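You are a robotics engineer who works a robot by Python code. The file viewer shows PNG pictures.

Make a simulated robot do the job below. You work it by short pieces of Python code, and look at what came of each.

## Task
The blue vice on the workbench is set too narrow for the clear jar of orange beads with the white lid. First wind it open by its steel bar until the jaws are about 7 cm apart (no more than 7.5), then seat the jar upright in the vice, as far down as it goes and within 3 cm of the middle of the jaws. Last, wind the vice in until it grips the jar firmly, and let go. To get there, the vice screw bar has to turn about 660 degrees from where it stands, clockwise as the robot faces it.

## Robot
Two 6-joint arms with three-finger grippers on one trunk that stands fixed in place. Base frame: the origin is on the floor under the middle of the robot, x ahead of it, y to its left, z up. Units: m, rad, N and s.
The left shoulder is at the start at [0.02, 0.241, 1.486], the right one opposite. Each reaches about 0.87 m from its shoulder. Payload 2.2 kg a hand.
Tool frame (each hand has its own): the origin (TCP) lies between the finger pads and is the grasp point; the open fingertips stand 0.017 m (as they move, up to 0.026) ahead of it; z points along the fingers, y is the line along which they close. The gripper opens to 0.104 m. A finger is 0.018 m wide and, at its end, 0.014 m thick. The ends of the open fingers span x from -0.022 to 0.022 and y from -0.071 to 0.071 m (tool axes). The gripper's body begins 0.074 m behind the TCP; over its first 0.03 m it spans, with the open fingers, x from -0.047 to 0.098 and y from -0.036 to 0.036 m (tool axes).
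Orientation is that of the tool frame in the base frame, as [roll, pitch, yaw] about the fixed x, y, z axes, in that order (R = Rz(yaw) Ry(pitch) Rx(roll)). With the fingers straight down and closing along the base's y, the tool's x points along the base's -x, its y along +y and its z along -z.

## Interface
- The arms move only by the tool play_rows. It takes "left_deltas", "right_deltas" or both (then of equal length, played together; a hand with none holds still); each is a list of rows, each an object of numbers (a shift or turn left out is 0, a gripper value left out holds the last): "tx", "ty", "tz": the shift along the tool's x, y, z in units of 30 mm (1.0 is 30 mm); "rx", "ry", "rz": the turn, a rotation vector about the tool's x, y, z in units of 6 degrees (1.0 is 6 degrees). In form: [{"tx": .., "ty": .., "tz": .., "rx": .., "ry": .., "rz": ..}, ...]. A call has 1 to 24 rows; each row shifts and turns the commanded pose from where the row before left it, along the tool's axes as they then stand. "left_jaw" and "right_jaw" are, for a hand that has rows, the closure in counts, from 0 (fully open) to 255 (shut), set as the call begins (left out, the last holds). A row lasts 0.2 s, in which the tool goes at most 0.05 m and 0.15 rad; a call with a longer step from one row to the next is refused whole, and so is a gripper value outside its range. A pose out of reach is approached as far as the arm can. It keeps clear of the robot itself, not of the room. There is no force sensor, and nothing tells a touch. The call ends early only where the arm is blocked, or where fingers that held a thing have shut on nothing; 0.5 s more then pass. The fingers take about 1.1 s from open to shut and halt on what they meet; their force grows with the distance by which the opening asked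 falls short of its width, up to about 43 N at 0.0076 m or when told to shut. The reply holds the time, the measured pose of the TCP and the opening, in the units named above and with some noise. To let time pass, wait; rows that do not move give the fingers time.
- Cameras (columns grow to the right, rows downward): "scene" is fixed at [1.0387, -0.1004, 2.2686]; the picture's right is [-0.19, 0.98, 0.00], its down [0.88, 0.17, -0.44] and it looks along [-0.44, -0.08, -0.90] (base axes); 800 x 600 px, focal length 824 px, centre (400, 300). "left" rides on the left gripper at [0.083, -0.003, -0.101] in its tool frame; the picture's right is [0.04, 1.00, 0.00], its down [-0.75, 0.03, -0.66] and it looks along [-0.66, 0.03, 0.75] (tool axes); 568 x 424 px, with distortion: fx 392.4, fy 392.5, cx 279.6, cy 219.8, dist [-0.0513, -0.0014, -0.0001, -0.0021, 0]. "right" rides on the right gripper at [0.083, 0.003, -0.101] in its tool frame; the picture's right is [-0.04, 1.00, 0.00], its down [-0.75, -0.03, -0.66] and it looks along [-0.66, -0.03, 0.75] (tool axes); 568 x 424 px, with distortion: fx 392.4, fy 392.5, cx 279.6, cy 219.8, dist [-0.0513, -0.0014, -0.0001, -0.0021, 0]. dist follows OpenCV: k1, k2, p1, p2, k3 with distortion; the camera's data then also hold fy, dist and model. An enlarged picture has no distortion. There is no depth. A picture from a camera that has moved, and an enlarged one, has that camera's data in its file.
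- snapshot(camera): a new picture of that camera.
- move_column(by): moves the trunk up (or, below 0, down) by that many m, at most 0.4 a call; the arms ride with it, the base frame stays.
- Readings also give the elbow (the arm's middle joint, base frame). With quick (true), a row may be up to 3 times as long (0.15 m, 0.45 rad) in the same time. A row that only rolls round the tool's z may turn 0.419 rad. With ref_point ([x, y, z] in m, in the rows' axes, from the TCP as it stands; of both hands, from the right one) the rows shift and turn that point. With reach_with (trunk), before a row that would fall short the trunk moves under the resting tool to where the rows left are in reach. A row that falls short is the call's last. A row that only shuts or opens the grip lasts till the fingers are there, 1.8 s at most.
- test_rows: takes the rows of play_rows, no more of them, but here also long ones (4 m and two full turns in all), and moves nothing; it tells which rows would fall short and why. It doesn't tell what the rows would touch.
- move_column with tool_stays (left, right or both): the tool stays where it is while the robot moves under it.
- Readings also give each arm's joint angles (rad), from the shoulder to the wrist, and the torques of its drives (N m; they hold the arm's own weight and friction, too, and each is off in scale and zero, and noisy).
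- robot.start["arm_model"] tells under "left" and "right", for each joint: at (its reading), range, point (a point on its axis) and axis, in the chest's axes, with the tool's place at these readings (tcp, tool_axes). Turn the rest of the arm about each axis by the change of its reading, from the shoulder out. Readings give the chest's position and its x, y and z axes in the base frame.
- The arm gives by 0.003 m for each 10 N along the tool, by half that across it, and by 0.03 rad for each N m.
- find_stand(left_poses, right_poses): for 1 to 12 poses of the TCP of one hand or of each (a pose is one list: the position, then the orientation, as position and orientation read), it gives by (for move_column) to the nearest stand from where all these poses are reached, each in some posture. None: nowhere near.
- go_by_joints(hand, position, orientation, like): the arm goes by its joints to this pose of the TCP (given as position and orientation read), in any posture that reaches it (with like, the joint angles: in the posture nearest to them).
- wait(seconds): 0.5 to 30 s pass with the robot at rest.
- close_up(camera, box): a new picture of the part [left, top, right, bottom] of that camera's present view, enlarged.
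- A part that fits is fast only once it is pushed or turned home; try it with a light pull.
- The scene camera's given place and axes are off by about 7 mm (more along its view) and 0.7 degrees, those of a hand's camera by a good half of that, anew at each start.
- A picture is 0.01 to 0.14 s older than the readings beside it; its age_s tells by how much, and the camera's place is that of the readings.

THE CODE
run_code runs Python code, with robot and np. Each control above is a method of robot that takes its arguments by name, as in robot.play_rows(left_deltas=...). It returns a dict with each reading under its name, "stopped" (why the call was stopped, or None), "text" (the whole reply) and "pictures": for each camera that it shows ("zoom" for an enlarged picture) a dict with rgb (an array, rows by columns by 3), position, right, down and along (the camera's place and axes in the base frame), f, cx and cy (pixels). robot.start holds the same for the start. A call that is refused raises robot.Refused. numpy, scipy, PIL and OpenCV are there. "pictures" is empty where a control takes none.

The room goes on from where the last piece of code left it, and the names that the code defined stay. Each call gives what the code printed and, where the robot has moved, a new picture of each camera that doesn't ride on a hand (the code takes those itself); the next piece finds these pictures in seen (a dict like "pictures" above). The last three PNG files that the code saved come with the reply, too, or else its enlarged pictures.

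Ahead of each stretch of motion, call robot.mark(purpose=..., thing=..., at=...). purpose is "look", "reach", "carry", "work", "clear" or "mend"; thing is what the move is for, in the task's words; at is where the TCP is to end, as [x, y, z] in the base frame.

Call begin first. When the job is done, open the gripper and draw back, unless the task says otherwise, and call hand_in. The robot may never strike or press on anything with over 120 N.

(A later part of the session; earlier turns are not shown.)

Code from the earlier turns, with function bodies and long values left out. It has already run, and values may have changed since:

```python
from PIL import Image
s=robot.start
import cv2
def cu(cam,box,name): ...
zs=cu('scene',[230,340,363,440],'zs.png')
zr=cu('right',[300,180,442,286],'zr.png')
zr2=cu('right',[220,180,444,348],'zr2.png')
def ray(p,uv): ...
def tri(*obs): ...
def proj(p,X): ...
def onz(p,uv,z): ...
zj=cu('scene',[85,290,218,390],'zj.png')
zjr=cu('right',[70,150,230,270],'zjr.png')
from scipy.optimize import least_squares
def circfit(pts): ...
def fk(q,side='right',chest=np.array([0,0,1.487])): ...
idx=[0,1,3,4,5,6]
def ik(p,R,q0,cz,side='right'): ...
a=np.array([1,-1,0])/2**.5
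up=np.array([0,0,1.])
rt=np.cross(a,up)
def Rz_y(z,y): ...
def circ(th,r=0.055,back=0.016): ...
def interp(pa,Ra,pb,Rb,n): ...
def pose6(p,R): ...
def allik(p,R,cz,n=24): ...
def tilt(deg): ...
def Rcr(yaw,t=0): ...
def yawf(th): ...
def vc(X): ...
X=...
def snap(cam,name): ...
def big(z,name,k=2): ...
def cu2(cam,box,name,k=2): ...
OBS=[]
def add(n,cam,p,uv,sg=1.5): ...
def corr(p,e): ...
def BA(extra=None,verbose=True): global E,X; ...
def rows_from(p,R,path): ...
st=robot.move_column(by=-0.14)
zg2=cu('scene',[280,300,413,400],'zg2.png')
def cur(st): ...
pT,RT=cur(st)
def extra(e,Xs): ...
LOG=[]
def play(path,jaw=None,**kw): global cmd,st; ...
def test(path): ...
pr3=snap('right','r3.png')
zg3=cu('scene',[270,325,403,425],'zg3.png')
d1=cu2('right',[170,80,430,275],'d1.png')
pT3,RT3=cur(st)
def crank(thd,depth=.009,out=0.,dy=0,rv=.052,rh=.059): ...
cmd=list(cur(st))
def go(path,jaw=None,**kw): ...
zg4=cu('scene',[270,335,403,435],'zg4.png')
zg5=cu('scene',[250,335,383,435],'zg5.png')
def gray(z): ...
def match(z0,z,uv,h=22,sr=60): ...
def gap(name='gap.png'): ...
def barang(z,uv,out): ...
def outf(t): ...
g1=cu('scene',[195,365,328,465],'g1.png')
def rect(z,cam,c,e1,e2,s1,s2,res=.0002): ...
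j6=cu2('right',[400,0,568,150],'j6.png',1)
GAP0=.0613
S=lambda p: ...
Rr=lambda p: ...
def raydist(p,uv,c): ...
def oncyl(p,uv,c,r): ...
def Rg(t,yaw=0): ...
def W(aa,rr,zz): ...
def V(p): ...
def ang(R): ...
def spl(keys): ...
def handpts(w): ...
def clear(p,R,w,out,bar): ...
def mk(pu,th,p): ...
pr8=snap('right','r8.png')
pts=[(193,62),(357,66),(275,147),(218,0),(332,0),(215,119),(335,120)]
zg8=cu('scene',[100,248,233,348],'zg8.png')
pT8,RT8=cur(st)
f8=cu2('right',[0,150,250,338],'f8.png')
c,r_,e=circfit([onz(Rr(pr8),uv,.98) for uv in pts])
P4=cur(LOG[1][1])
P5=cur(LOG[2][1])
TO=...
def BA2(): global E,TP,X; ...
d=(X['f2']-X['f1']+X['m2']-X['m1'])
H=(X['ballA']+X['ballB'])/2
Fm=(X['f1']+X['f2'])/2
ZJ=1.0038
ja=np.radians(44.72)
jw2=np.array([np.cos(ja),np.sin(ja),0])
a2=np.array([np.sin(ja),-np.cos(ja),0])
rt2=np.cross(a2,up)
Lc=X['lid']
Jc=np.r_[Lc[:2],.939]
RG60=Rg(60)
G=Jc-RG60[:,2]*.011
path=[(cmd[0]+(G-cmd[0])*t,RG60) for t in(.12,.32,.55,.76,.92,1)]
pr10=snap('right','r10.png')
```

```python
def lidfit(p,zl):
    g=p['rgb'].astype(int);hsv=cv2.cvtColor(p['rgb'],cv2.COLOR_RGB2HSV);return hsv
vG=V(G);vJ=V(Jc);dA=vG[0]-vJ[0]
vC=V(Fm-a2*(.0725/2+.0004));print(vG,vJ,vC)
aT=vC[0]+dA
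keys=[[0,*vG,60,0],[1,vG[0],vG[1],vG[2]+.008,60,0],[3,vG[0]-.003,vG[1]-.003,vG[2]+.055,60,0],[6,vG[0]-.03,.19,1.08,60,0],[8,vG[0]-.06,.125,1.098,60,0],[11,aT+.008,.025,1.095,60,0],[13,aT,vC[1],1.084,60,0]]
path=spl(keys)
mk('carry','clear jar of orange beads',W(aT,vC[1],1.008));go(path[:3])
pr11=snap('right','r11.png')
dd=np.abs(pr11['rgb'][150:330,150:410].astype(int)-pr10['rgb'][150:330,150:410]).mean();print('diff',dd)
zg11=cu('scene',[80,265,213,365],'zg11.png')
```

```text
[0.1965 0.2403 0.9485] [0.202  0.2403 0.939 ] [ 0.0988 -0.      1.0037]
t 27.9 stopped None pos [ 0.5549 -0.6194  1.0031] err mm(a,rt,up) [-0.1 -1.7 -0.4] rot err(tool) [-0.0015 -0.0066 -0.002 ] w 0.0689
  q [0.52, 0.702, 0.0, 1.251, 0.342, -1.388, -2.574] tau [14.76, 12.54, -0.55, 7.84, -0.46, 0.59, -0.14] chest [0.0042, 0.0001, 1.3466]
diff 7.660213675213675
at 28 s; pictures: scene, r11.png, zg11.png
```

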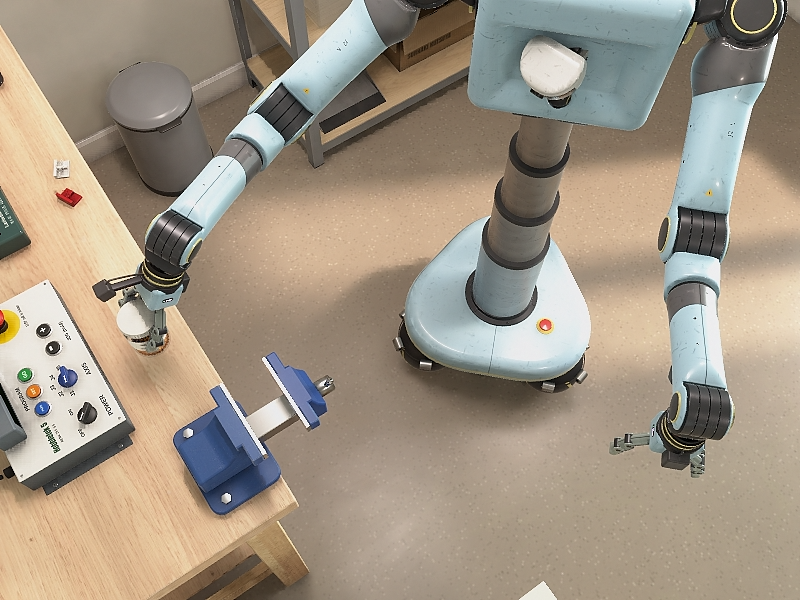

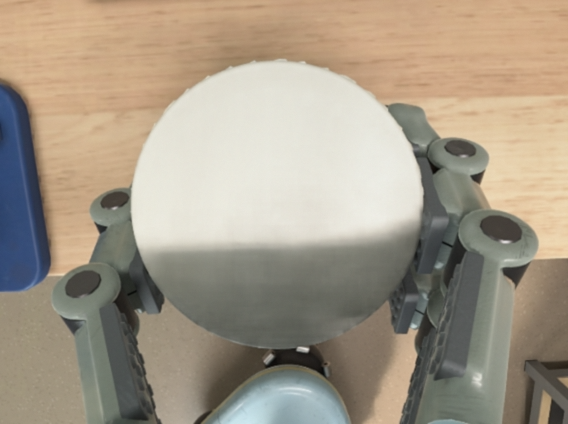

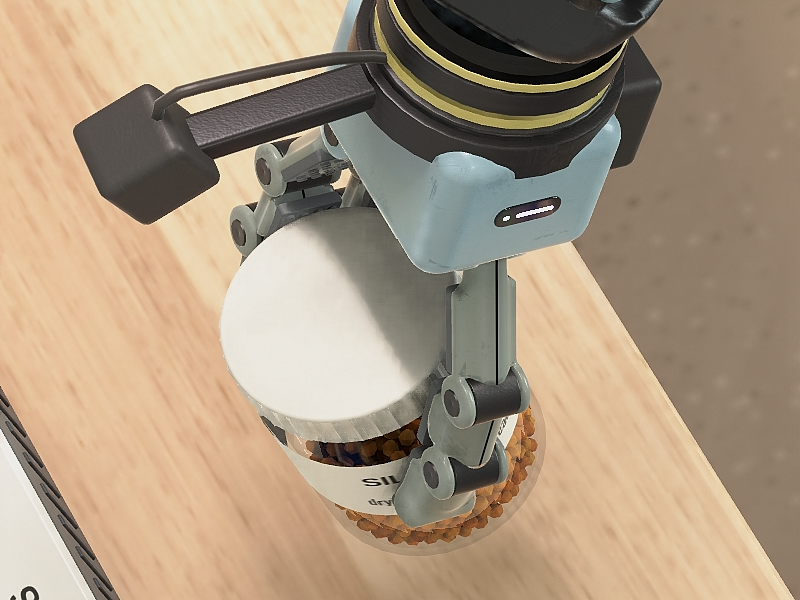

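```python
go(path[3:])
pr12=snap('right','r12.png')
zg12=cu('scene',[175,340,335,460],'zg12.png')
def overlay(p,cam,curves,name,k=1):
    im=cv2.resize(p['rgb'],None,fx=k,fy=k,interpolation=cv2.INTER_CUBIC);pc=corr(p,E[cam])
    for pts_,col in curves:
        for x in pts_:
            u=proj(pc,x)*k;cv2.circle(im,(int(round(u[0]-.5)),int(round(u[1]-.5))),1,col,-1)
    Image.fromarray(im).save(name)
def ring(c,r): return [c+r*np.array([np.cos(t),np.sin(t),0]) for t in np.radians(np.arange(0,360,6))]
def model(p,g=.0725):
    c=p-G+Jc;return [(ring(c+up*(.976-.939),.0325),(255,0,0)),(ring(c+up*(.8815-.939),.0333),(0,255,0)),([Fm+jw2*t-a2*o for t in np.linspace(-.071,.071,30) for o in(0,g+.001)],(255,0,255))]
overlay(zg12,'s',model(cur(st)[0]),'o12.png');overlay(pr12,'r',model(cur(st)[0]),'r12.png',2)
```

```text
t 30.8 stopped None pos [ 0.6525 -0.3818  1.0838] err mm(a,rt,up) [ 0.  -0.9 -0.2] rot err(tool) [-0.0015 -0.0066 -0.002 ] w 0.0689
  q [0.822, 0.143, 0.0, 1.292, -0.23, -1.696, -2.515] tau [18.93, 3.2, -0.45, 9.46, -0.51, 0.55, -0.09] chest [0.0032, -0.0, 1.3466]
at 31 s; pictures: scene, zg12.png, o12.png, r12.png
```

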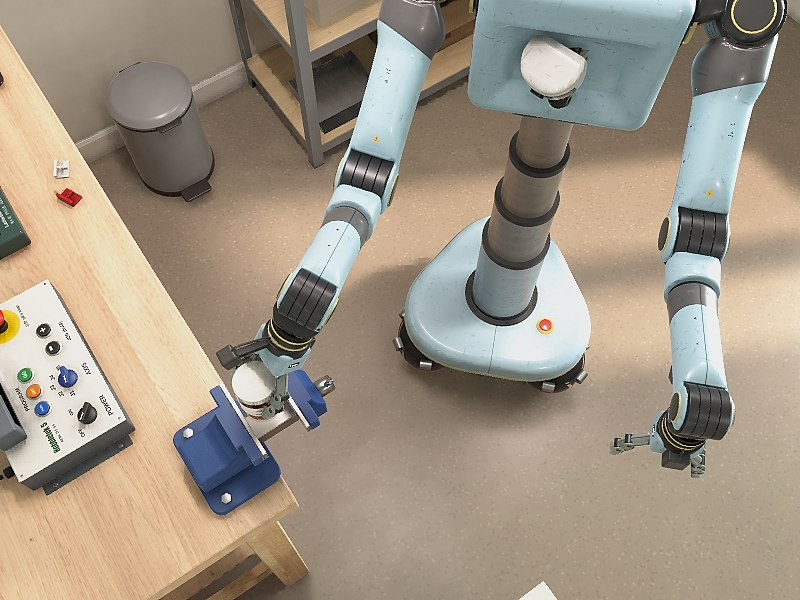

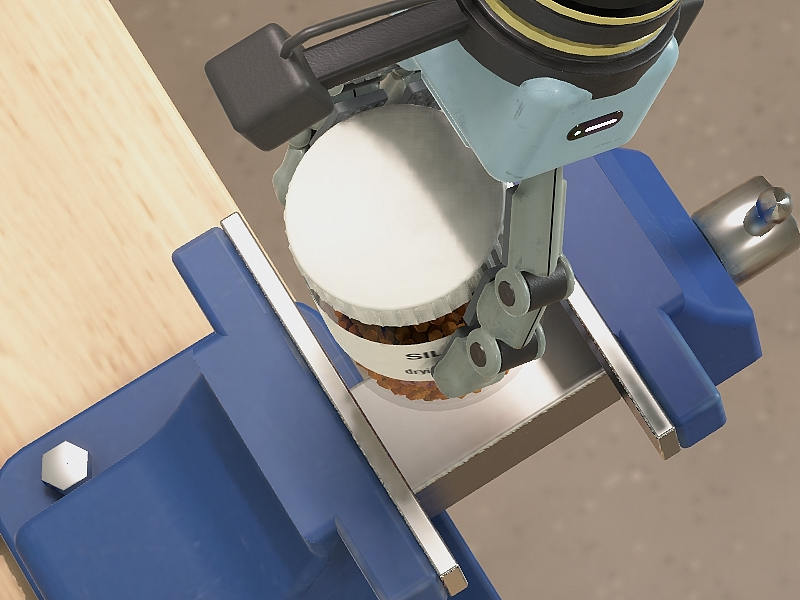

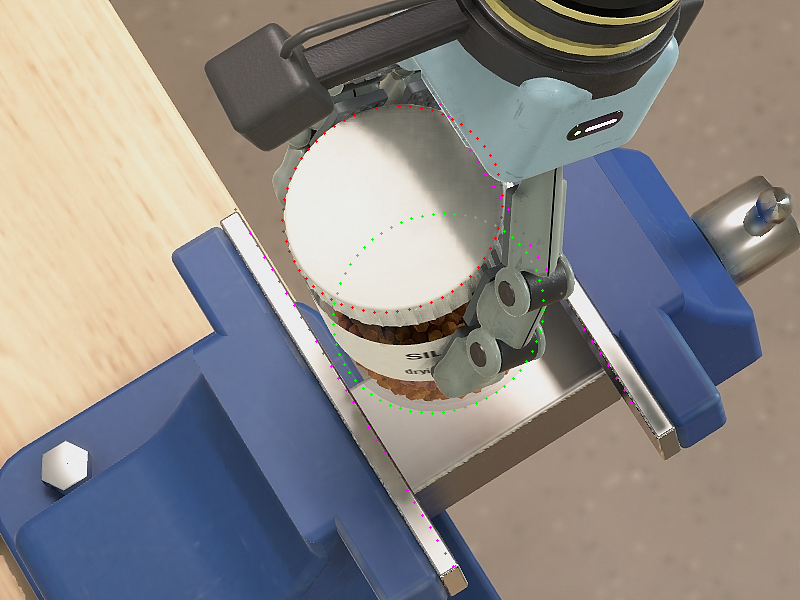

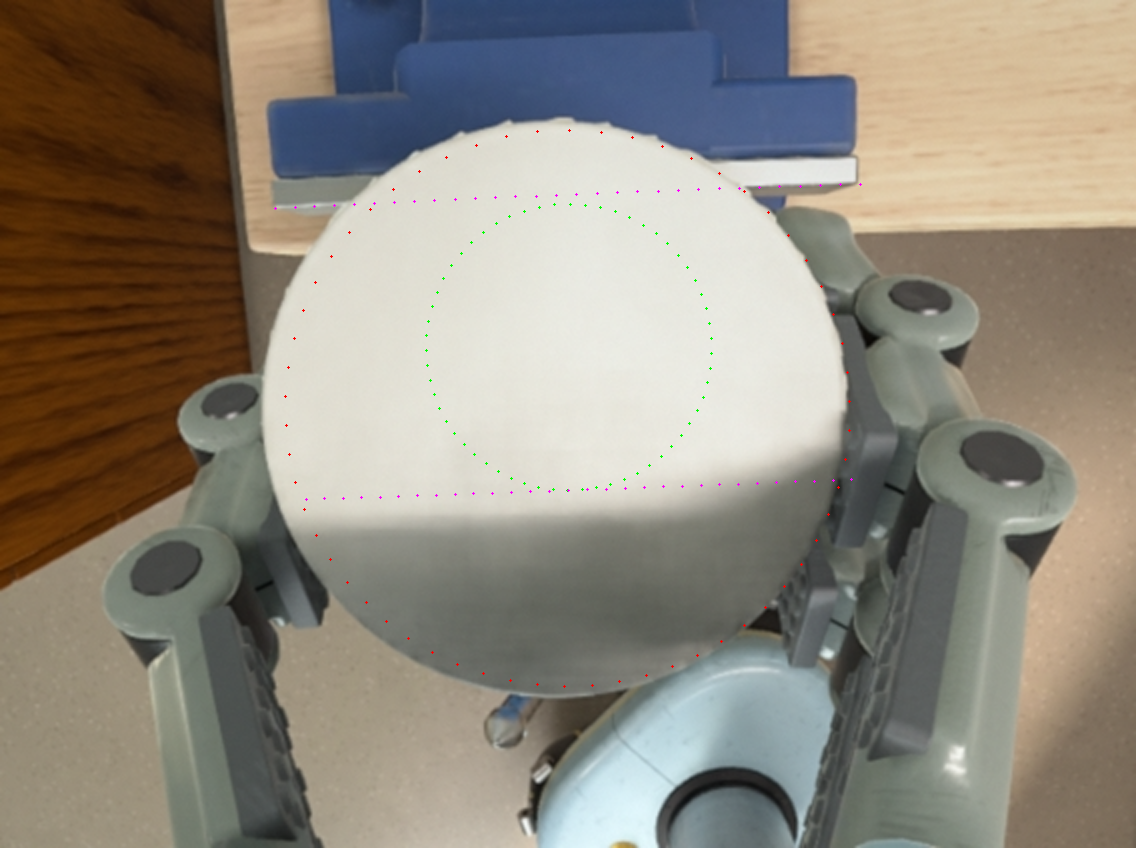

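```python
path=[(W(aT,vC[1]+.001,zz),RG60) for zz in(1.079,1.073,1.066,1.056,1.044,1.032,1.022,1.015,1.011)]
go(path)
pr13=snap('right','r13.png')
zg13=cu('scene',[175,340,335,460],'zg13.png')
overlay(zg13,'s',model(cur(st)[0]),'zg13.png')
```

```text
t 32.9 stopped None pos [ 0.652  -0.3836  1.0115] err mm(a,rt,up) [ 0.9 -0.2  0.5] rot err(tool) [-0.001  -0.0056 -0.0029] w 0.0689
  q [0.733, 0.141, 0.0, 1.21, -0.227, -1.534, -2.464] tau [18.17, 3.57, -0.74, 10.14, -0.41, 0.51, -0.05] chest [0.0032, -0.0, 1.3466]
at 33 s; pictures: scene, r13.png, zg13.png
```

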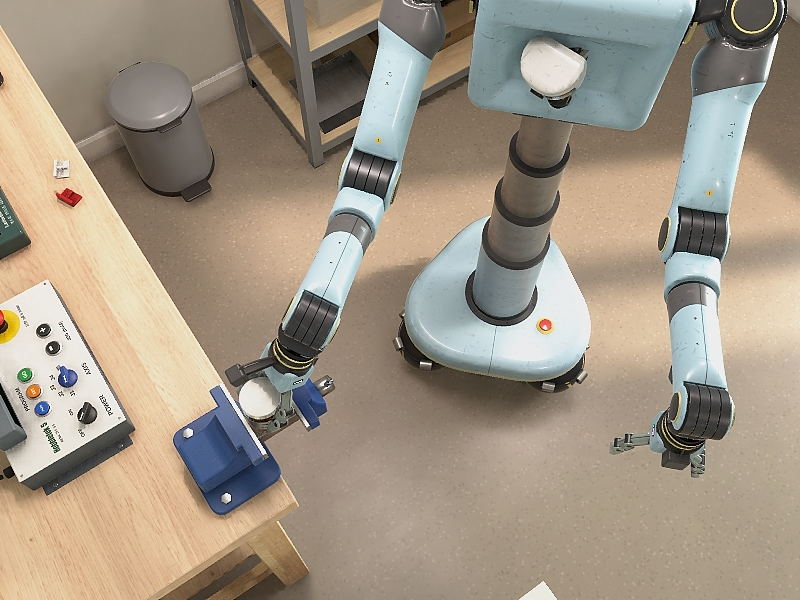

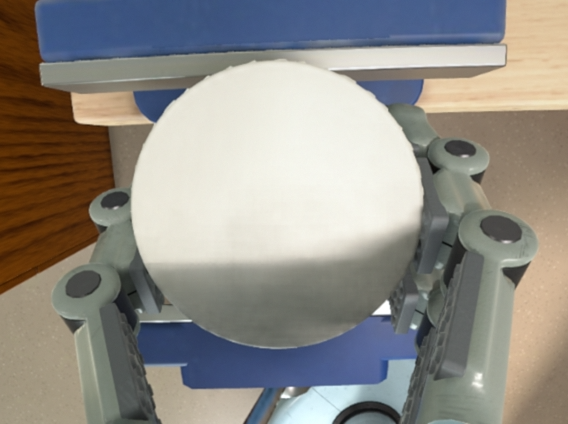

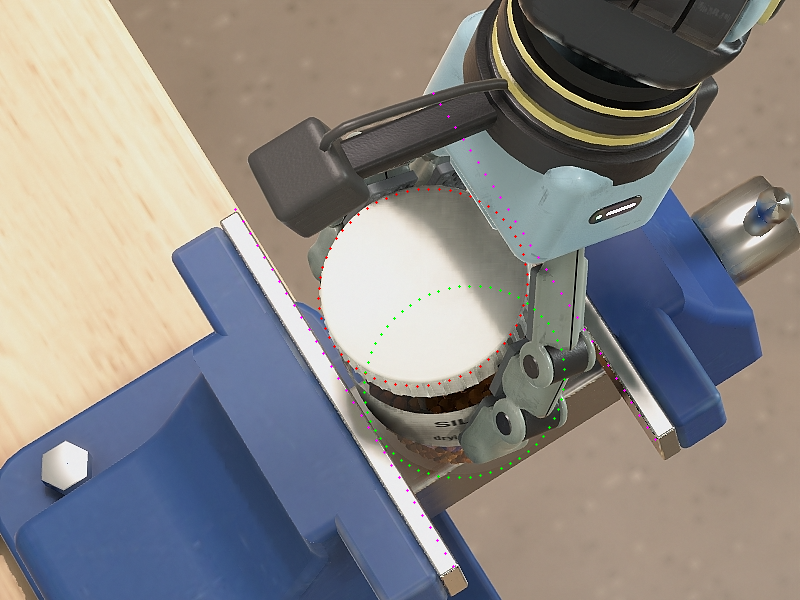

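```python
go([(W(aT,vC[1]+.001,zz),RG60) for zz in(1.0085,1.007,1.006)])
pr14=snap('right','r14.png')
```

```text
t 33.7 stopped None pos [ 0.6523 -0.3833  1.0113] err mm(a,rt,up) [ 0.9 -0.7  5.3] rot err(tool) [ 0.0052 -0.0016 -0.0011] w 0.0689
  q [0.733, 0.141, 0.0, 1.206, -0.225, -1.529, -2.461] tau [14.11, 2.67, -0.43, 5.34, -0.05, 0.01, -0.06] chest [0.0024, 0.0006, 1.3466]
at 34 s; pictures: scene, r14.png
```

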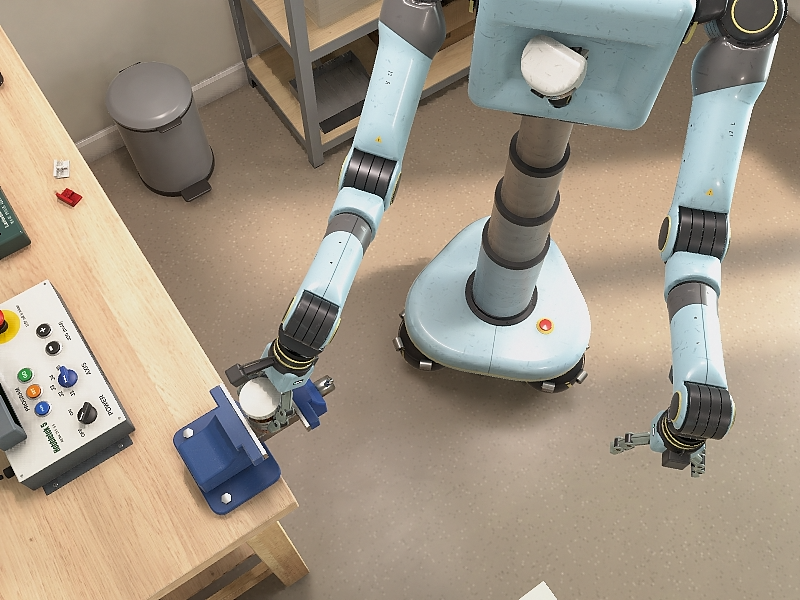

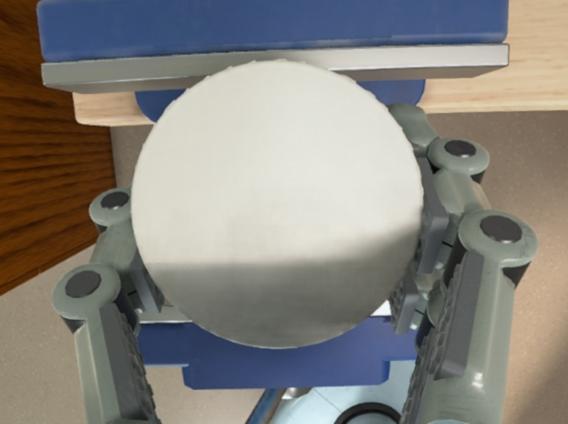

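```python
p1=W(aT,vC[1]+.001,1.0105)
mk('clear','clear jar of orange beads',p1-RG60[:,2]*.08)
go([(p1,RG60),(p1,RG60),(p1,RG60)],15)
print(st['right_width']);assert st['right_width']>.085
v1=V(p1)
keys=[[0,*v1,60,0],[1,v1[0]-.005,v1[1],v1[2]+.009,60,0],[3,v1[0]-.028,v1[1],v1[2]+.048,58,0],[5,.025,.004,1.08,49,3]]
go(spl(keys))
pr15=snap('right','r15.png')
zg15=cu('scene',[195,355,328,455],'zg15.png')
overlay(zg15,'s',model(W(aT,vC[1],1.011)),'o15.png')
```

```text
t 34.4 stopped None pos [ 0.6517 -0.3834  1.011 ] err mm(a,rt,up) [ 0.6 -0.2  0.5] rot err(tool) [ 0.0052 -0.0016 -0.0011] w 0.0985
  q [0.73, 0.141, 0.0, 1.211, -0.225, -1.531, -2.463] tau [17.52, 2.91, -0.25, 9.45, -0.5, 0.49, -0.04] chest [0.0028, 0.0005, 1.3464]
0.0985
t 35.9 stopped None pos [ 0.6018 -0.3373  1.0806] err mm(a,rt,up) [ 1.  -0.2  0.6] rot err(tool) [ 0.     -0.0036 -0.0007] w 0.0979
  q [0.567, 0.009, 0.0, 1.676, -0.449, -1.655, -2.578] tau [15.87, 0.56, -0.34, 8.64, -0.54, 0.65, -0.08] chest [0.0029, 0.0005, 1.3465]
at 36 s; pictures: scene, r15.png, zg15.png, o15.png
```

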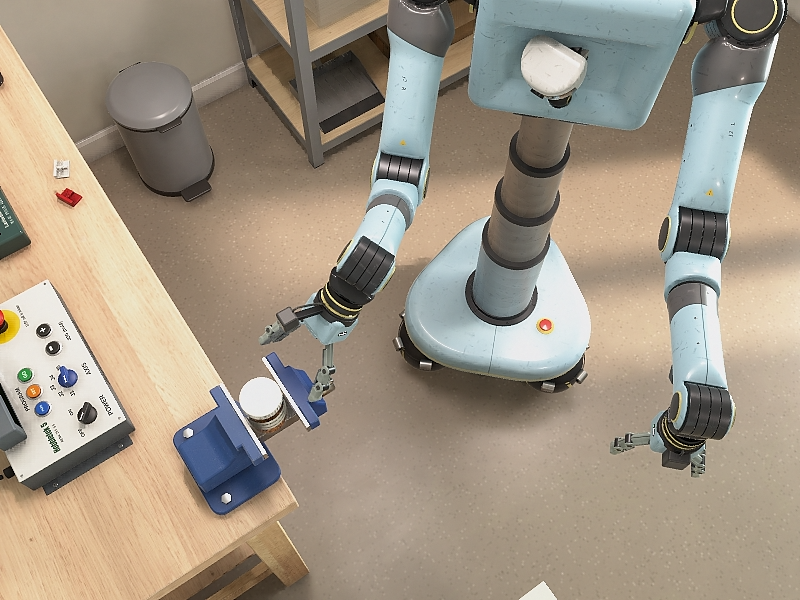

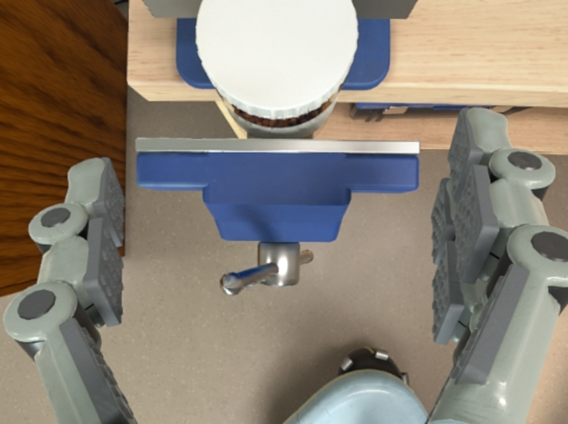

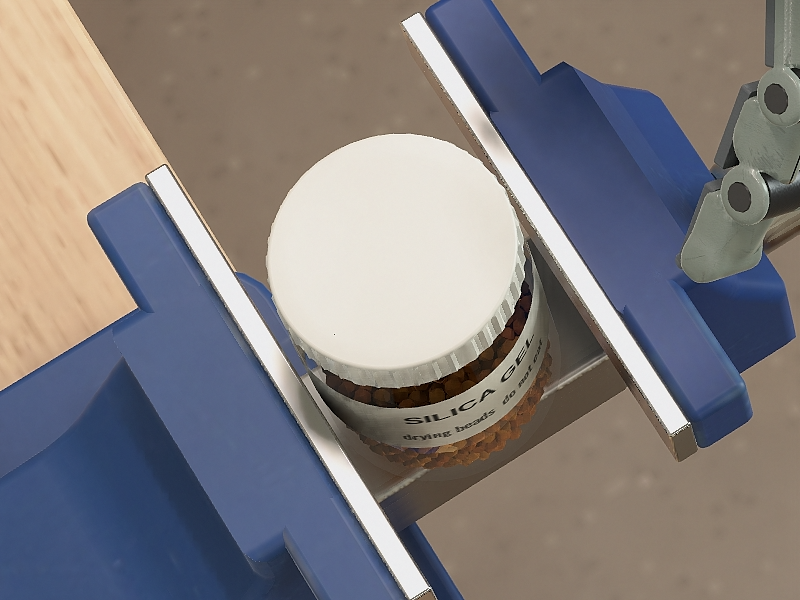

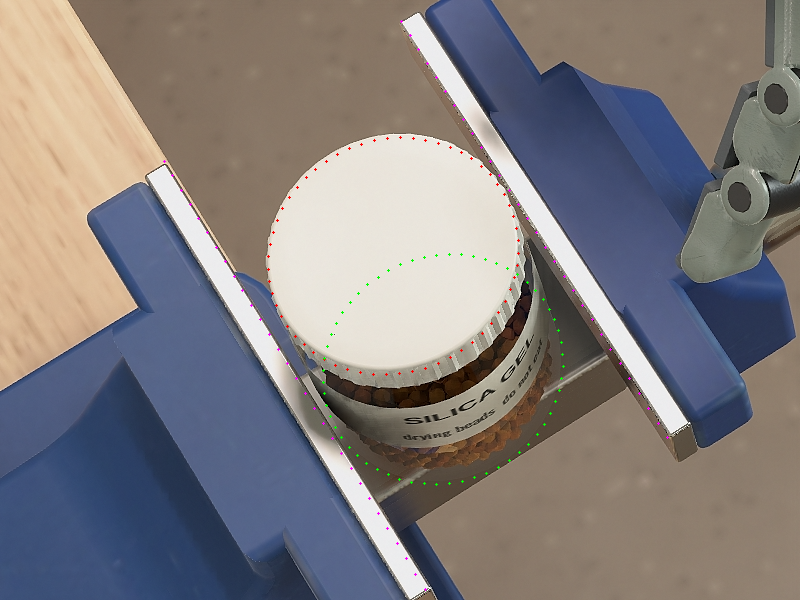

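```python
def crank2(t,out,depth=.009,**k): return crank(t,depth,out,rv=.054,**k)
tg=crank2(22,.0112);vt=V(tg[0]);tt,yt=ang(tg[1]);print(vt,tt,yt)
v0=V(cmd[0]);t0,y0=ang(cmd[1])
keys=[[0,*v0,t0,y0],[3,-.012,.014,1.076,35,7],[6,-.034,.026,1.045,18,11],[9,-.033,vt[1]+.002,.995,4,yt+.5],[11,*vt,tt,yt]]
path=spl(keys);q=np.array(st['right_joint angles'])
for i,(p,R) in enumerate(path):
    q,e=ik(p,R,q,1.347);print(V(p),clear(p,R,max(0,.098-max(0,i-1)*.019),.011,342),q[idx].round(2))
test(path)
```

```text
[-0.0275  0.0278  0.9758] -0.0 12.726500295673773
[0.0109 0.0071 1.0795] [0.047 0.04  0.195] [ 0.48 -0.04  1.75 -0.52 -1.58 -2.6 ]
[-0.0016  0.0105  1.0781] [0.042 0.043 0.199] [ 0.41 -0.08  1.82 -0.58 -1.49 -2.63]
[-0.012  0.014  1.076] [0.038 0.043 0.202] [ 0.33 -0.11  1.88 -0.64 -1.37 -2.64]
[-0.0218  0.0183  1.0697] [0.034 0.041 0.202] [ 0.24 -0.15  1.92 -0.7  -1.23 -2.63]
[-0.0303  0.0228  1.0582] [0.028 0.039 0.199] [ 0.14 -0.17  1.93 -0.77 -1.06 -2.59]
[-0.034  0.026  1.045] [0.027 0.036 0.192] [ 0.07 -0.17  1.91 -0.86 -0.89 -2.49]
[-0.0339  0.0279  1.029 ] [0.029 0.033 0.182] [ 0.03 -0.15  1.85 -0.98 -0.75 -2.34]
[-0.0335  0.0293  1.0104] [0.026 0.028 0.169] [-0.01 -0.13  1.77 -1.18 -0.63 -2.12]
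[-0.033   0.0298  0.995 ] [0.021 0.018 0.16 ] [-0.02 -0.12  1.69 -1.39 -0.57 -1.88]
[-0.031   0.0293  0.9841] [0.017 0.012 0.152] [-0.01 -0.11  1.63 -1.56 -0.56 -1.7 ]
[-0.0275  0.0278  0.9758] [0.013 0.008 0.145] [ 0.   -0.1   1.57 -1.68 -0.57 -1.57]
right hand would fall short: row 5, 6, 7, 8, 9, 10, 11 (row 5: the arm would meet the robot's body; short by 0.012 m and 0.087 rad; another posture of the arm reaches the last pose; with reach_with the robot looks for a place from which the rows are in reach)
at 36 s; pictures: scene
```

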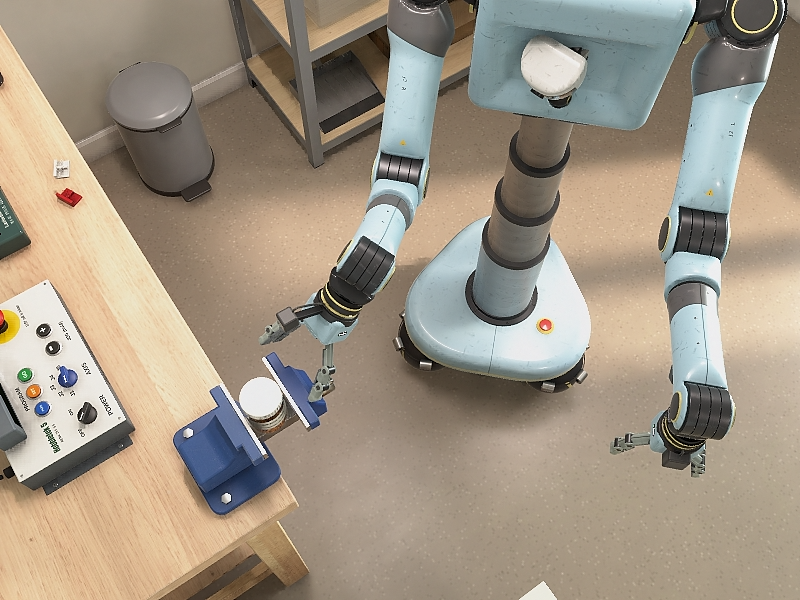

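```python
keys=[[0,*v0,t0,y0],[3,-.011,.016,1.074,35,10],[6,-.031,.03,1.043,18,16],[9,-.031,vt[1]+.003,.995,4,yt+2],[11,*vt,tt,yt]]
path=spl(keys);q=np.array(st['right_joint angles'])
for i,(p,R) in enumerate(path):
    q,e=ik(p,R,q,1.347);c=clear(p,R,max(0,.098-max(0,i-1)*.019),.011,342);assert c.min()>.006
mk('reach','steel bar of the vice',tg[0]);go(path,255)
pr16=snap('right','r16.png')
def gap(name='gap.png'):
    z=cu('scene',[230,340,363,440],name);o=[]
    for uv in[(163,131),(435,545)]:
        m,c=match(zs,z,uv);d=onz(S(z),m,ZJ)-onz(S(zs),uv,ZJ);o.append((round(float(-d@a*1e3),2),round(float(d@rt*1e3),2),round(float(c),2)))
    print('jaw shift mm',o,'gap',GAP0*1e3+np.mean([x[0] for x in o]));return z
z=gap()
```

```text
t 38.5 stopped None pos [ 0.5476 -0.3169  0.9768] err mm(a,rt,up) [0.8 0.1 1. ] rot err(tool) [ 0.0018 -0.0062  0.0028] w 0.0002
  q [0.003, -0.105, 0.0, 1.592, -1.644, -0.564, -1.6] tau [9.14, -0.61, -0.33, 11.02, -0.73, -0.08, -0.11] chest [0.0048, 0.0, 1.3473]
jaw shift mm [(11.15, 0.05, 0.96), (11.15, 0.06, 0.96)] gap 72.45
at 39 s; pictures: scene, r16.png, gap.png
```

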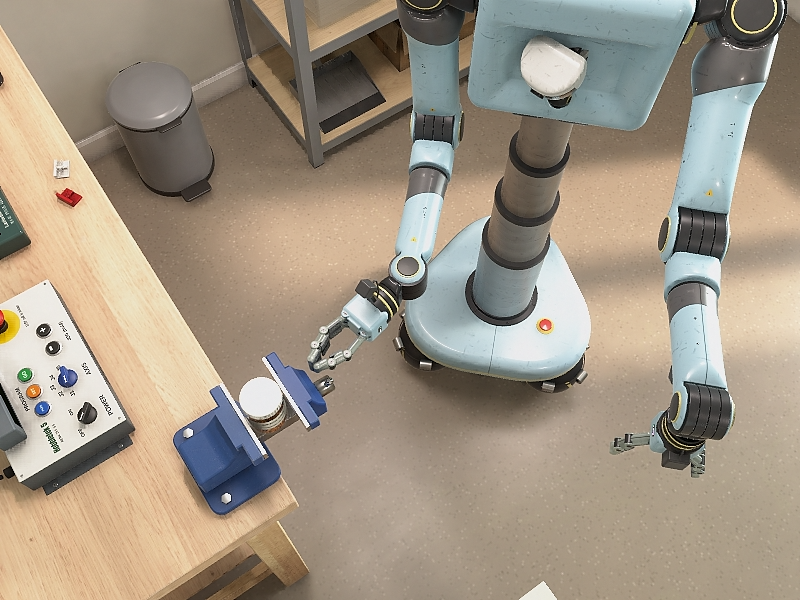

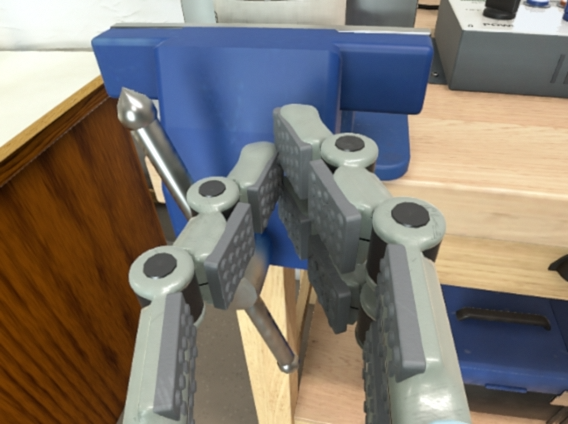

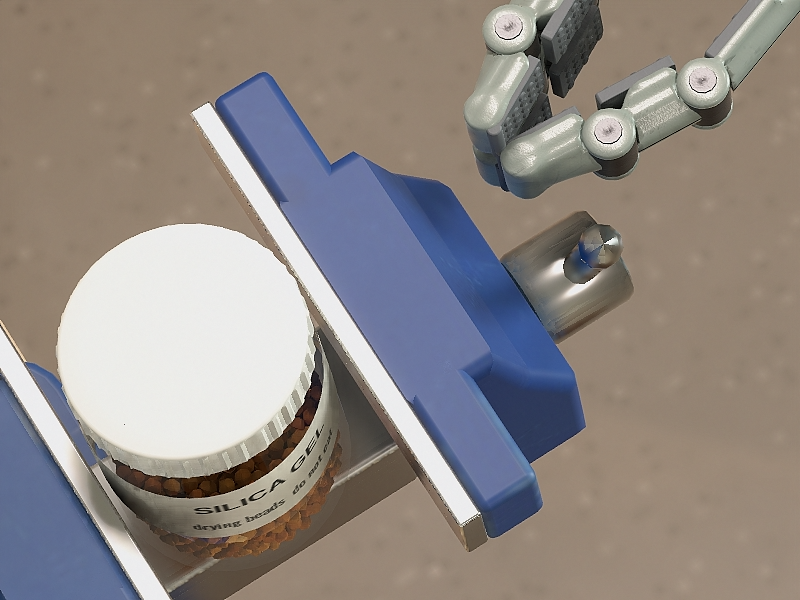

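```python
def outc(t): return min(.01115,.01115+(t-2)/360*.006)
def cc(t,out=None): return crank2(t,outc(t) if out is None else out,depth=.011+.0015*np.cos(np.radians(t-45)))
ths=[15,8,1,-7,-17,-30]+list(np.arange(-45,-226,-15))+[-237,-244]
path=[cc(t) for t in ths]
mk('work','steel bar of the vice',cc(-340)[0]);go(path)
pr17=snap('right','r17.png');z=gap()
```

```text
t 43.0 stopped None pos [ 0.5315 -0.3399  0.9024] err mm(a,rt,up) [-0.4  0.5  0.3] rot err(tool) [ 0.0067 -0.0006  0.0005] w 0.0002
  q [0.058, -0.086, 0.0, 1.285, -1.916, -0.761, -1.22] tau [10.44, 0.53, -0.51, 10.36, -1.14, -0.65, -0.04] chest [0.0049, -0.0001, 1.3473]
jaw shift mm [(6.94, 0.02, 0.97), (6.88, 0.05, 0.95)] gap 68.21
at 43 s; pictures: scene, r17.png, gap.png
```

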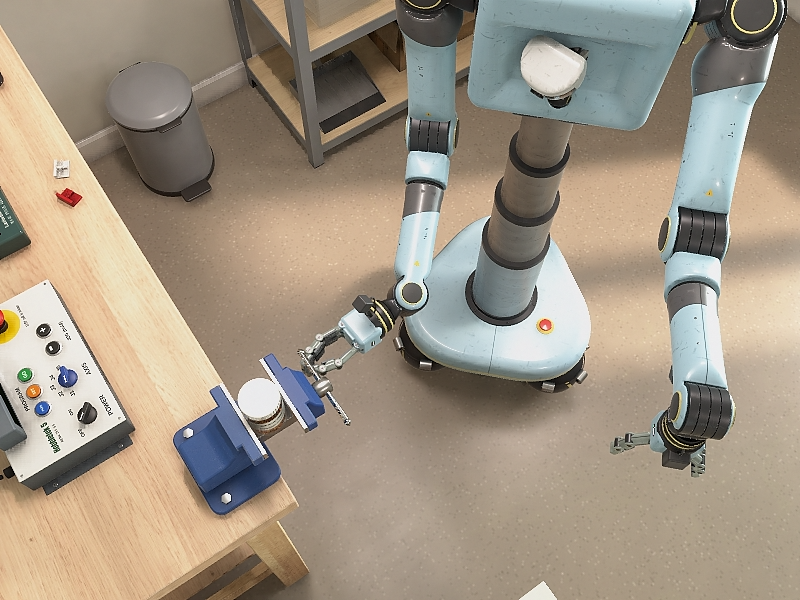

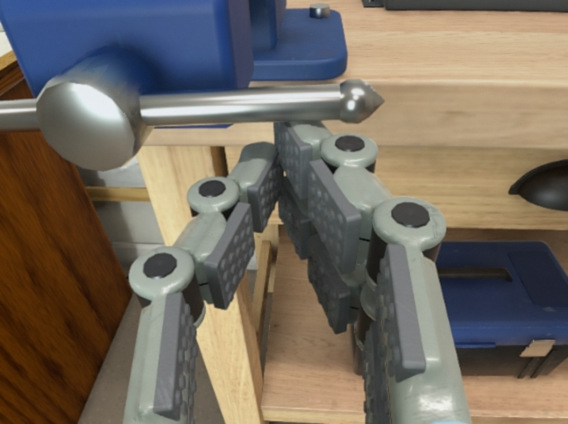

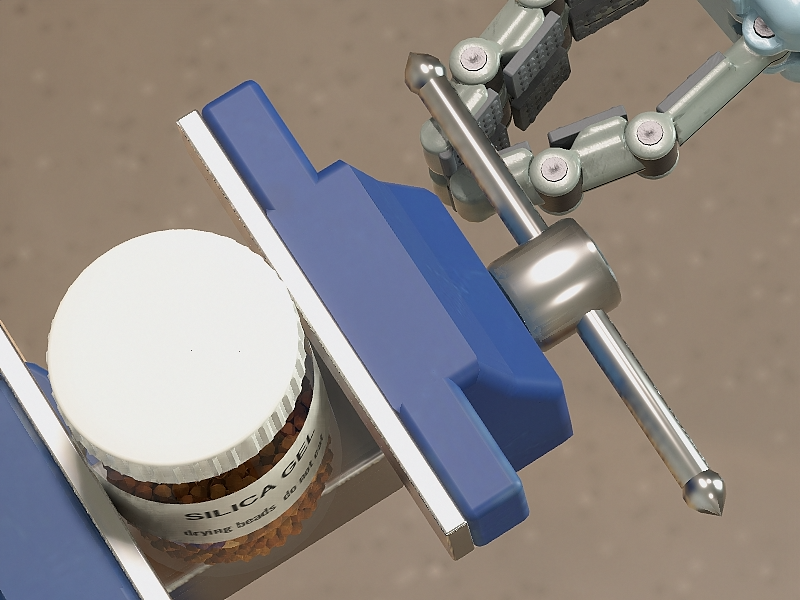

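```python
def jac(q):
    q=np.array(q);J=[]
    def tip(q):p,R,_=fk(q);return p+R[:,2]*.015
    for i in idx:
        d=np.zeros(7);d[i]=1e-5;J.append((tip(q+d)-tip(q-d))/2e-5)
    return np.array(J)
def greg(q):
    q=np.array(q)
    def h(q):p,R,pts=fk(q);return np.array([pts[3][2],pts[5][2],p[2],R[2,0]*.1])
    return np.array([(h(q+np.eye(7)[i]*1e-5)-h(q-np.eye(7)[i]*1e-5))/2e-5 for i in idx])
free=[l[1] for l in LOG if l[1]['right_width']>.09]+[LOG[0][1],LOG[1][1],LOG[5][1],LOG[-2][1],s]
A=np.vstack([np.c_[greg(f['right_joint angles']),np.eye(6)] for f in free]);b=np.concatenate([np.array(f['right_joint torques'])[idx] for f in free])
wt=np.array([1/.7,1/.7,1/.4,1/.12,1/.12,1/.06]);ww=np.tile(wt,len(free))
gm=np.linalg.lstsq(A*ww[:,None],b*ww,rcond=None)[0];print((A@gm-b).reshape(-1,6).std(0))
def force(st):
    q=st['right_joint angles'];r=np.array(st['right_joint torques'])[idx]-np.c_[greg(q),np.eye(6)]@gm
    F=np.linalg.lstsq(jac(q)*wt[:,None],r*wt,rcond=None)[0];return np.array([F@a,F@rt,F@up]).round(1)
print([force(l[1]) for l in LOG])
def lag(t):
    th=np.radians(t-25);n=np.sin(th)*up-np.cos(th)*rt;return float((cmd[0]-cur(st)[0])@n*1e3)
tc=-244
for chunk in [[-252,-262,-272,-280]]+[[t+4,t] for t in range(-288,-400,-8)]:
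    go([cc(t) for t in chunk]);tc=chunk[-1];F=force(st);print('>>',tc,'lag',round(lag(tc),1),'F',F)
    if st['stopped'] or lag(tc)>1.8 or np.linalg.norm(F[1:])>9: break
pr18=snap('right','r18.png');z=gap()
```

```text
[0.6625 0.539  0.2061 0.0545 0.0426 0.0291]
[array([-0.3, -0.3,  0. ]), array([ 0.3, -0.1, -0.1]), array([-0.3,  0.3, -0.9]), array([ 0.2,  0.5, -0.4]), array([ 4.3, -0.5,  1.7]), array([ 0.7, -0.5, -0.1]), array([ 0.5,  0.2, -0.8]), array([ 0.8,  0.1, -1. ]), array([ 0.2, -0.3, -1.1]), array([ 0.7,  0.1, -0.1]), array([0.2, 0.3, 0.6]), array([-0. , -0. ,  0.3]), array([  2.9,  -0.3, -10.2]), array([ 0.8,  0.1, -1.2]), array([-0.5,  0.2,  0.4]), array([0.3, 0.1, 0.4]), array([ 2.1, -0.1,  1. ])]
t 44.4 stopped None pos [ 0.5298 -0.3455  0.9347] err mm(a,rt,up) [ 1.   0.3 -0.4] rot err(tool) [ 0.0013 -0.0037 -0.0057] w 0.0002
  q [0.016, -0.079, 0.0, 1.445, -1.785, -0.714, -1.395] tau [10.25, -0.11, -0.48, 10.43, -1.11, -0.25, -0.02] chest [0.0047, -0.0001, 1.3473]
>> -280 lag 0.5 F [ 1.4 -0.7  0.8]
t 45.2 stopped None pos [ 0.5318 -0.3439  0.9418] err mm(a,rt,up) [ 1.  -0.6 -0.7] rot err(tool) [ 0.0043 -0.0015  0.001 ] w 0.0002
  q [0.01, -0.077, 0.0, 1.471, -1.768, -0.696, -1.415] tau [9.19, 0.23, -0.38, 10.85, -0.94, -0.14, -0.1] chest [0.0049, -0.0001, 1.3473]
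>> -288 lag 0.1 F [ 1.1 -0.8  0.4]
t 45.8 stopped None pos [ 0.5316 -0.3438  0.9491] err mm(a,rt,up) [ 0.5  2.2 -0.3] rot err(tool) [-0.0028 -0.0037 -0.0008] w 0.0002
  q [0.009, -0.079, 0.0, 1.499, -1.737, -0.681, -1.456] tau [10.05, -0.32, -0.28, 11.03, -0.95, -0.17, -0.1] chest [0.0048, -0.0001, 1.3473]
>> -296 lag 1.9 F [ 1.3 -0.6  0.8]
jaw shift mm [(6.28, 0.02, 0.99), (6.28, 0.08, 0.95)] gap 67.58
at 46 s; pictures: scene, r18.png, gap.png
```

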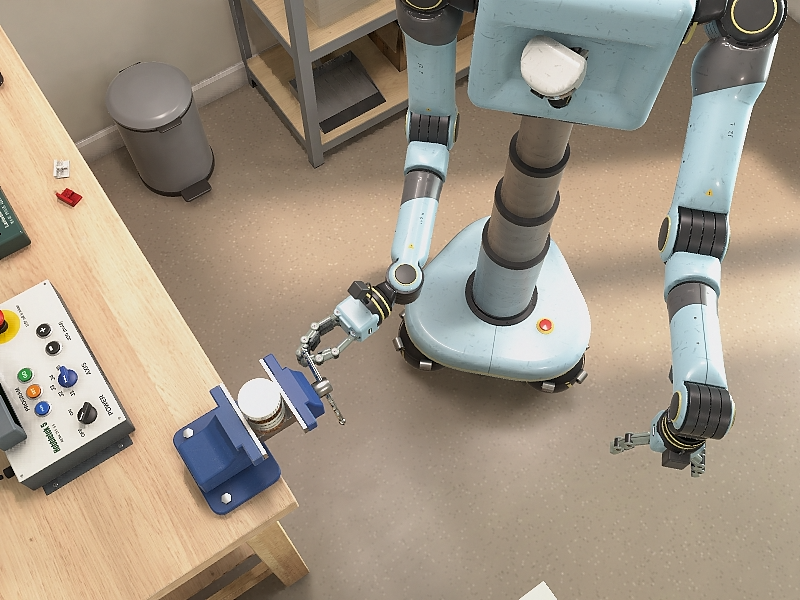

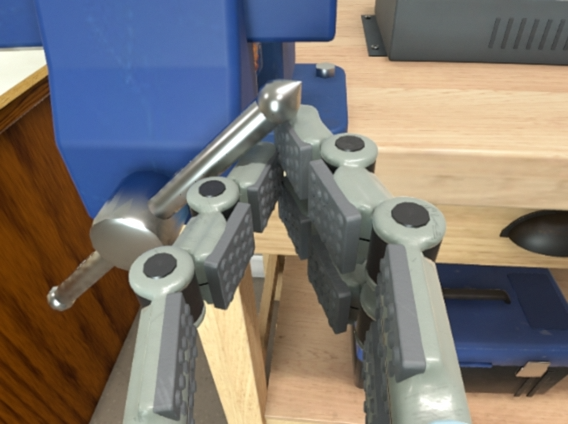

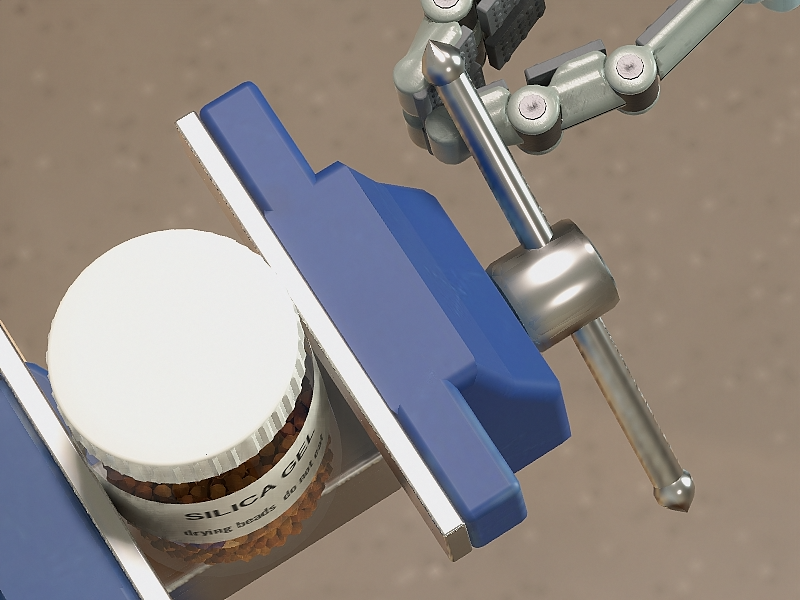

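```python
print('bar',barang(z,(442,65),.0063))
for t in range(-304,-400,-8):
    go([cc(t+4),cc(t)]);tc=t;F=force(st);z=gap();print('>>',tc,'lag',round(lag(tc),1),'F',F)
    if st['stopped'] or lag(tc)>3.5 or np.linalg.norm(F[1:])>6: break
pr19=snap('right','r19.png');z=gap()
```

```text
bar (np.float64(48.5), np.float64(0.2095061953430193))
t 46.6 stopped None pos [ 0.5346 -0.339   0.9544] err mm(a,rt,up) [-1.   0.4 -1.6] rot err(tool) [-0.005  -0.0065 -0.002 ] w 0.0002
  q [0.009, -0.082, 0.0, 1.518, -1.712, -0.665, -1.492] tau [10.05, -0.56, -0.41, 11.58, -1.13, -0.04, -0.02] chest [0.0048, -0.0001, 1.3473]
jaw shift mm [(6.15, 0.01, 0.96), (6.15, 0.01, 0.94)] gap 67.45
>> -304 lag 1.1 F [-0.6 -0.8  2.1]
t 47.2 stopped None pos [ 0.5393 -0.3365  0.9597] err mm(a,rt,up) [ 0.3 -0.1 -2.2] rot err(tool) [-0.0021 -0.0019  0.0021] w 0.0002
  q [0.009, -0.082, 0.0, 1.538, -1.698, -0.641, -1.508] tau [10.5, -0.36, -0.48, 10.91, -1.0, 0.05, -0.03] chest [0.0048, -0.0001, 1.3473]
jaw shift mm [(5.98, 0.0, 0.97), (5.93, 0.04, 0.95)] gap 67.255
>> -312 lag 0.8 F [ 1.6 -1.3  1. ]
t 48.0 stopped None pos [ 0.5419 -0.3318  0.966 ] err mm(a,rt,up) [-1.4  0.1 -1.1] rot err(tool) [-0.0021 -0.0038  0.0029] w 0.0002
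  q [0.01, -0.084, 0.0, 1.552, -1.677, -0.621, -1.539] tau [10.11, -0.98, -0.39, 10.12, -0.93, 0.11, -0.02] chest [0.0047, -0.0003, 1.3473]
jaw shift mm [(5.86, -0.03, 0.97), (5.84, 0.01, 0.96)] gap 67.14999999999999
>> -320 lag 0.4 F [ 0.7 -1.4  0.1]
t 48.8 stopped None pos [ 0.5472 -0.3291  0.9717] err mm(a,rt,up) [0.3 0.6 0.1] rot err(tool) [-0.0044 -0.0045  0.0015] w 0.0002
  q [0.016, -0.086, 0.0, 1.564, -1.653, -0.6, -1.569] tau [10.39, -0.91, -0.37, 10.0, -0.82, 0.24, -0.09] chest [0.0046, -0.0001, 1.3473]
jaw shift mm [(5.74, 0.05, 0.98), (5.75, 0.01, 0.94)] gap 67.045
>> -328 lag 0.6 F [ 2.  -2.  -0.5]
t 49.7 stopped None pos [ 0.553  -0.3228  0.9751] err mm(a,rt,up) [-0.3 -1.3  0. ] rot err(tool) [-0.0036 -0.0076  0.0016] w 0.0002
  q [0.021, -0.089, 0.0, 1.569, -1.635, -0.578, -1.593] tau [11.07, -0.55, -0.63, 11.4, -0.9, 0.28, -0.13] chest [0.0046, -0.0004, 1.3473]
jaw shift mm [(5.61, 0.02, 0.97), (5.59, 0.03, 0.94)] gap 66.89999999999999
>> -336 lag -1.3 F [ 1.9 -1.9  1.4]
t 50.5 stopped None pos [ 0.5574 -0.3184  0.9778] err mm(a,rt,up) [-0.4 -0.3  0.1] rot err(tool) [-0.0035 -0.0068 -0.0001] w 0.0002
  q [0.03, -0.091, 0.0, 1.567, -1.625, -0.555, -1.611] tau [10.48, -0.72, -0.56, 10.58, -0.7, 0.15, -0.09] chest [0.0048, 0.0, 1.3473]
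jaw shift mm [(5.45, 0.05, 0.96), (5.38, -0.02, 0.94)] gap 66.715
>> -344 lag -0.3 F [ 2.1 -1.4 -0.1]
t 51.1 stopped None pos [ 0.5625 -0.3144  0.9794] err mm(a,rt,up) [0.2 0.7 0.2] rot err(tool) [ 0.0048 -0.0098 -0.0001] w 0.0002
  q [0.033, -0.089, 0.0, 1.569, -1.607, -0.525, -1.627] tau [10.87, -0.21, -0.37, 10.61, -0.68, 0.24, -0.12] chest [0.0047, 0.0, 1.3473]
jaw shift mm [(5.31, -0.01, 0.98), (5.3, 0.05, 0.97)] gap 66.60499999999999
>> -352 lag 0.7 F [ 3.6 -2.1 -0.2]
t 51.9 stopped None pos [ 0.5674 -0.3088  0.9801] err mm(a,rt,up) [-0.5  0.9  0.3] rot err(tool) [ 0.0037 -0.0052  0.0025] w 0.0002
  q [0.044, -0.093, 0.0, 1.557, -1.623, -0.504, -1.613] tau [10.45, -1.24, -0.37, 10.42, -0.68, 0.33, -0.07] chest [0.0044, -0.0002, 1.3473]
jaw shift mm [(5.18, 0.06, 0.96), (5.22, 0.03, 0.95)] gap 66.5
>> -360 lag 1.0 F [ 0.7 -1.9 -0.2]
t 52.7 stopped None pos [ 0.5727 -0.3027  0.9783] err mm(a,rt,up) [-1.2  0.6 -0.9] rot err(tool) [ 0.0013 -0.0058  0.0003] w 0.0002
  q [0.054, -0.098, 0.0, 1.541, -1.632, -0.485, -1.607] tau [10.79, -1.35, -0.44, 10.36, -0.7, 0.33, -0.07] chest [0.0046, -0.0003, 1.3473]
jaw shift mm [(5.03, 0.02, 0.96), (4.94, 0.02, 0.96)] gap 66.285
>> -368 lag -0.0 F [ 1.  -2.1 -0.1]
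t 53.6 stopped None pos [ 0.5781 -0.2974  0.9779] err mm(a,rt,up) [-1.2  0.6  0.2] rot err(tool) [-0.0019 -0.0047  0.0012] w 0.0002
  q [0.066, -0.101, 0.0, 1.524, -1.648, -0.471, -1.593] tau [10.74, -0.34, -0.26, 9.99, -0.49, 0.25, -0.1] chest [0.0047, -0.0001, 1.3473]
jaw shift mm [(4.85, 0.03, 0.96), (4.87, -0.02, 0.97)] gap 66.16
>> -376 lag 0.6 F [ 3.9 -2.7 -1.5]
t 54.5 stopped None pos [ 0.5845 -0.2931  0.9746] err mm(a,rt,up) [ 0.2  0.3 -0.5] rot err(tool) [-0.0026 -0.0036 -0.0011] w 0.0002
  q [0.079, -0.101, 0.0, 1.499, -1.676, -0.454, -1.567] tau [10.13, -1.22, -0.32, 10.53, -0.49, 0.14, -0.05] chest [0.0046, -0.0002, 1.3473]
jaw shift mm [(4.72, 0.02, 0.99), (4.75, 0.06, 0.94)] gap 66.035
>> -384 lag -0.2 F [-0.  -1.1 -0.6]
t 55.2 stopped None pos [ 0.5893 -0.2874  0.9708] err mm(a,rt,up) [-0.5 -0.3 -0.8] rot err(tool) [-0.0031 -0.0062 -0.0027] w 0.0002
  q [0.091, -0.105, 0.0, 1.475, -1.7, -0.442, -1.543] tau [9.43, -1.31, -0.54, 9.59, -0.39, 0.23, -0.07] chest [0.0047, -0.0002, 1.3473]
jaw shift mm [(4.56, 0.05, 0.96), (4.48, -0.02, 0.94)] gap 65.82
>> -392 lag -0.8 F [-0.1 -1.5 -2.1]
jaw shift mm [(4.56, 0.05, 0.96), (4.48, -0.02, 0.94)] gap 65.82
at 55 s; pictures: scene, r19.png, gap.png
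```

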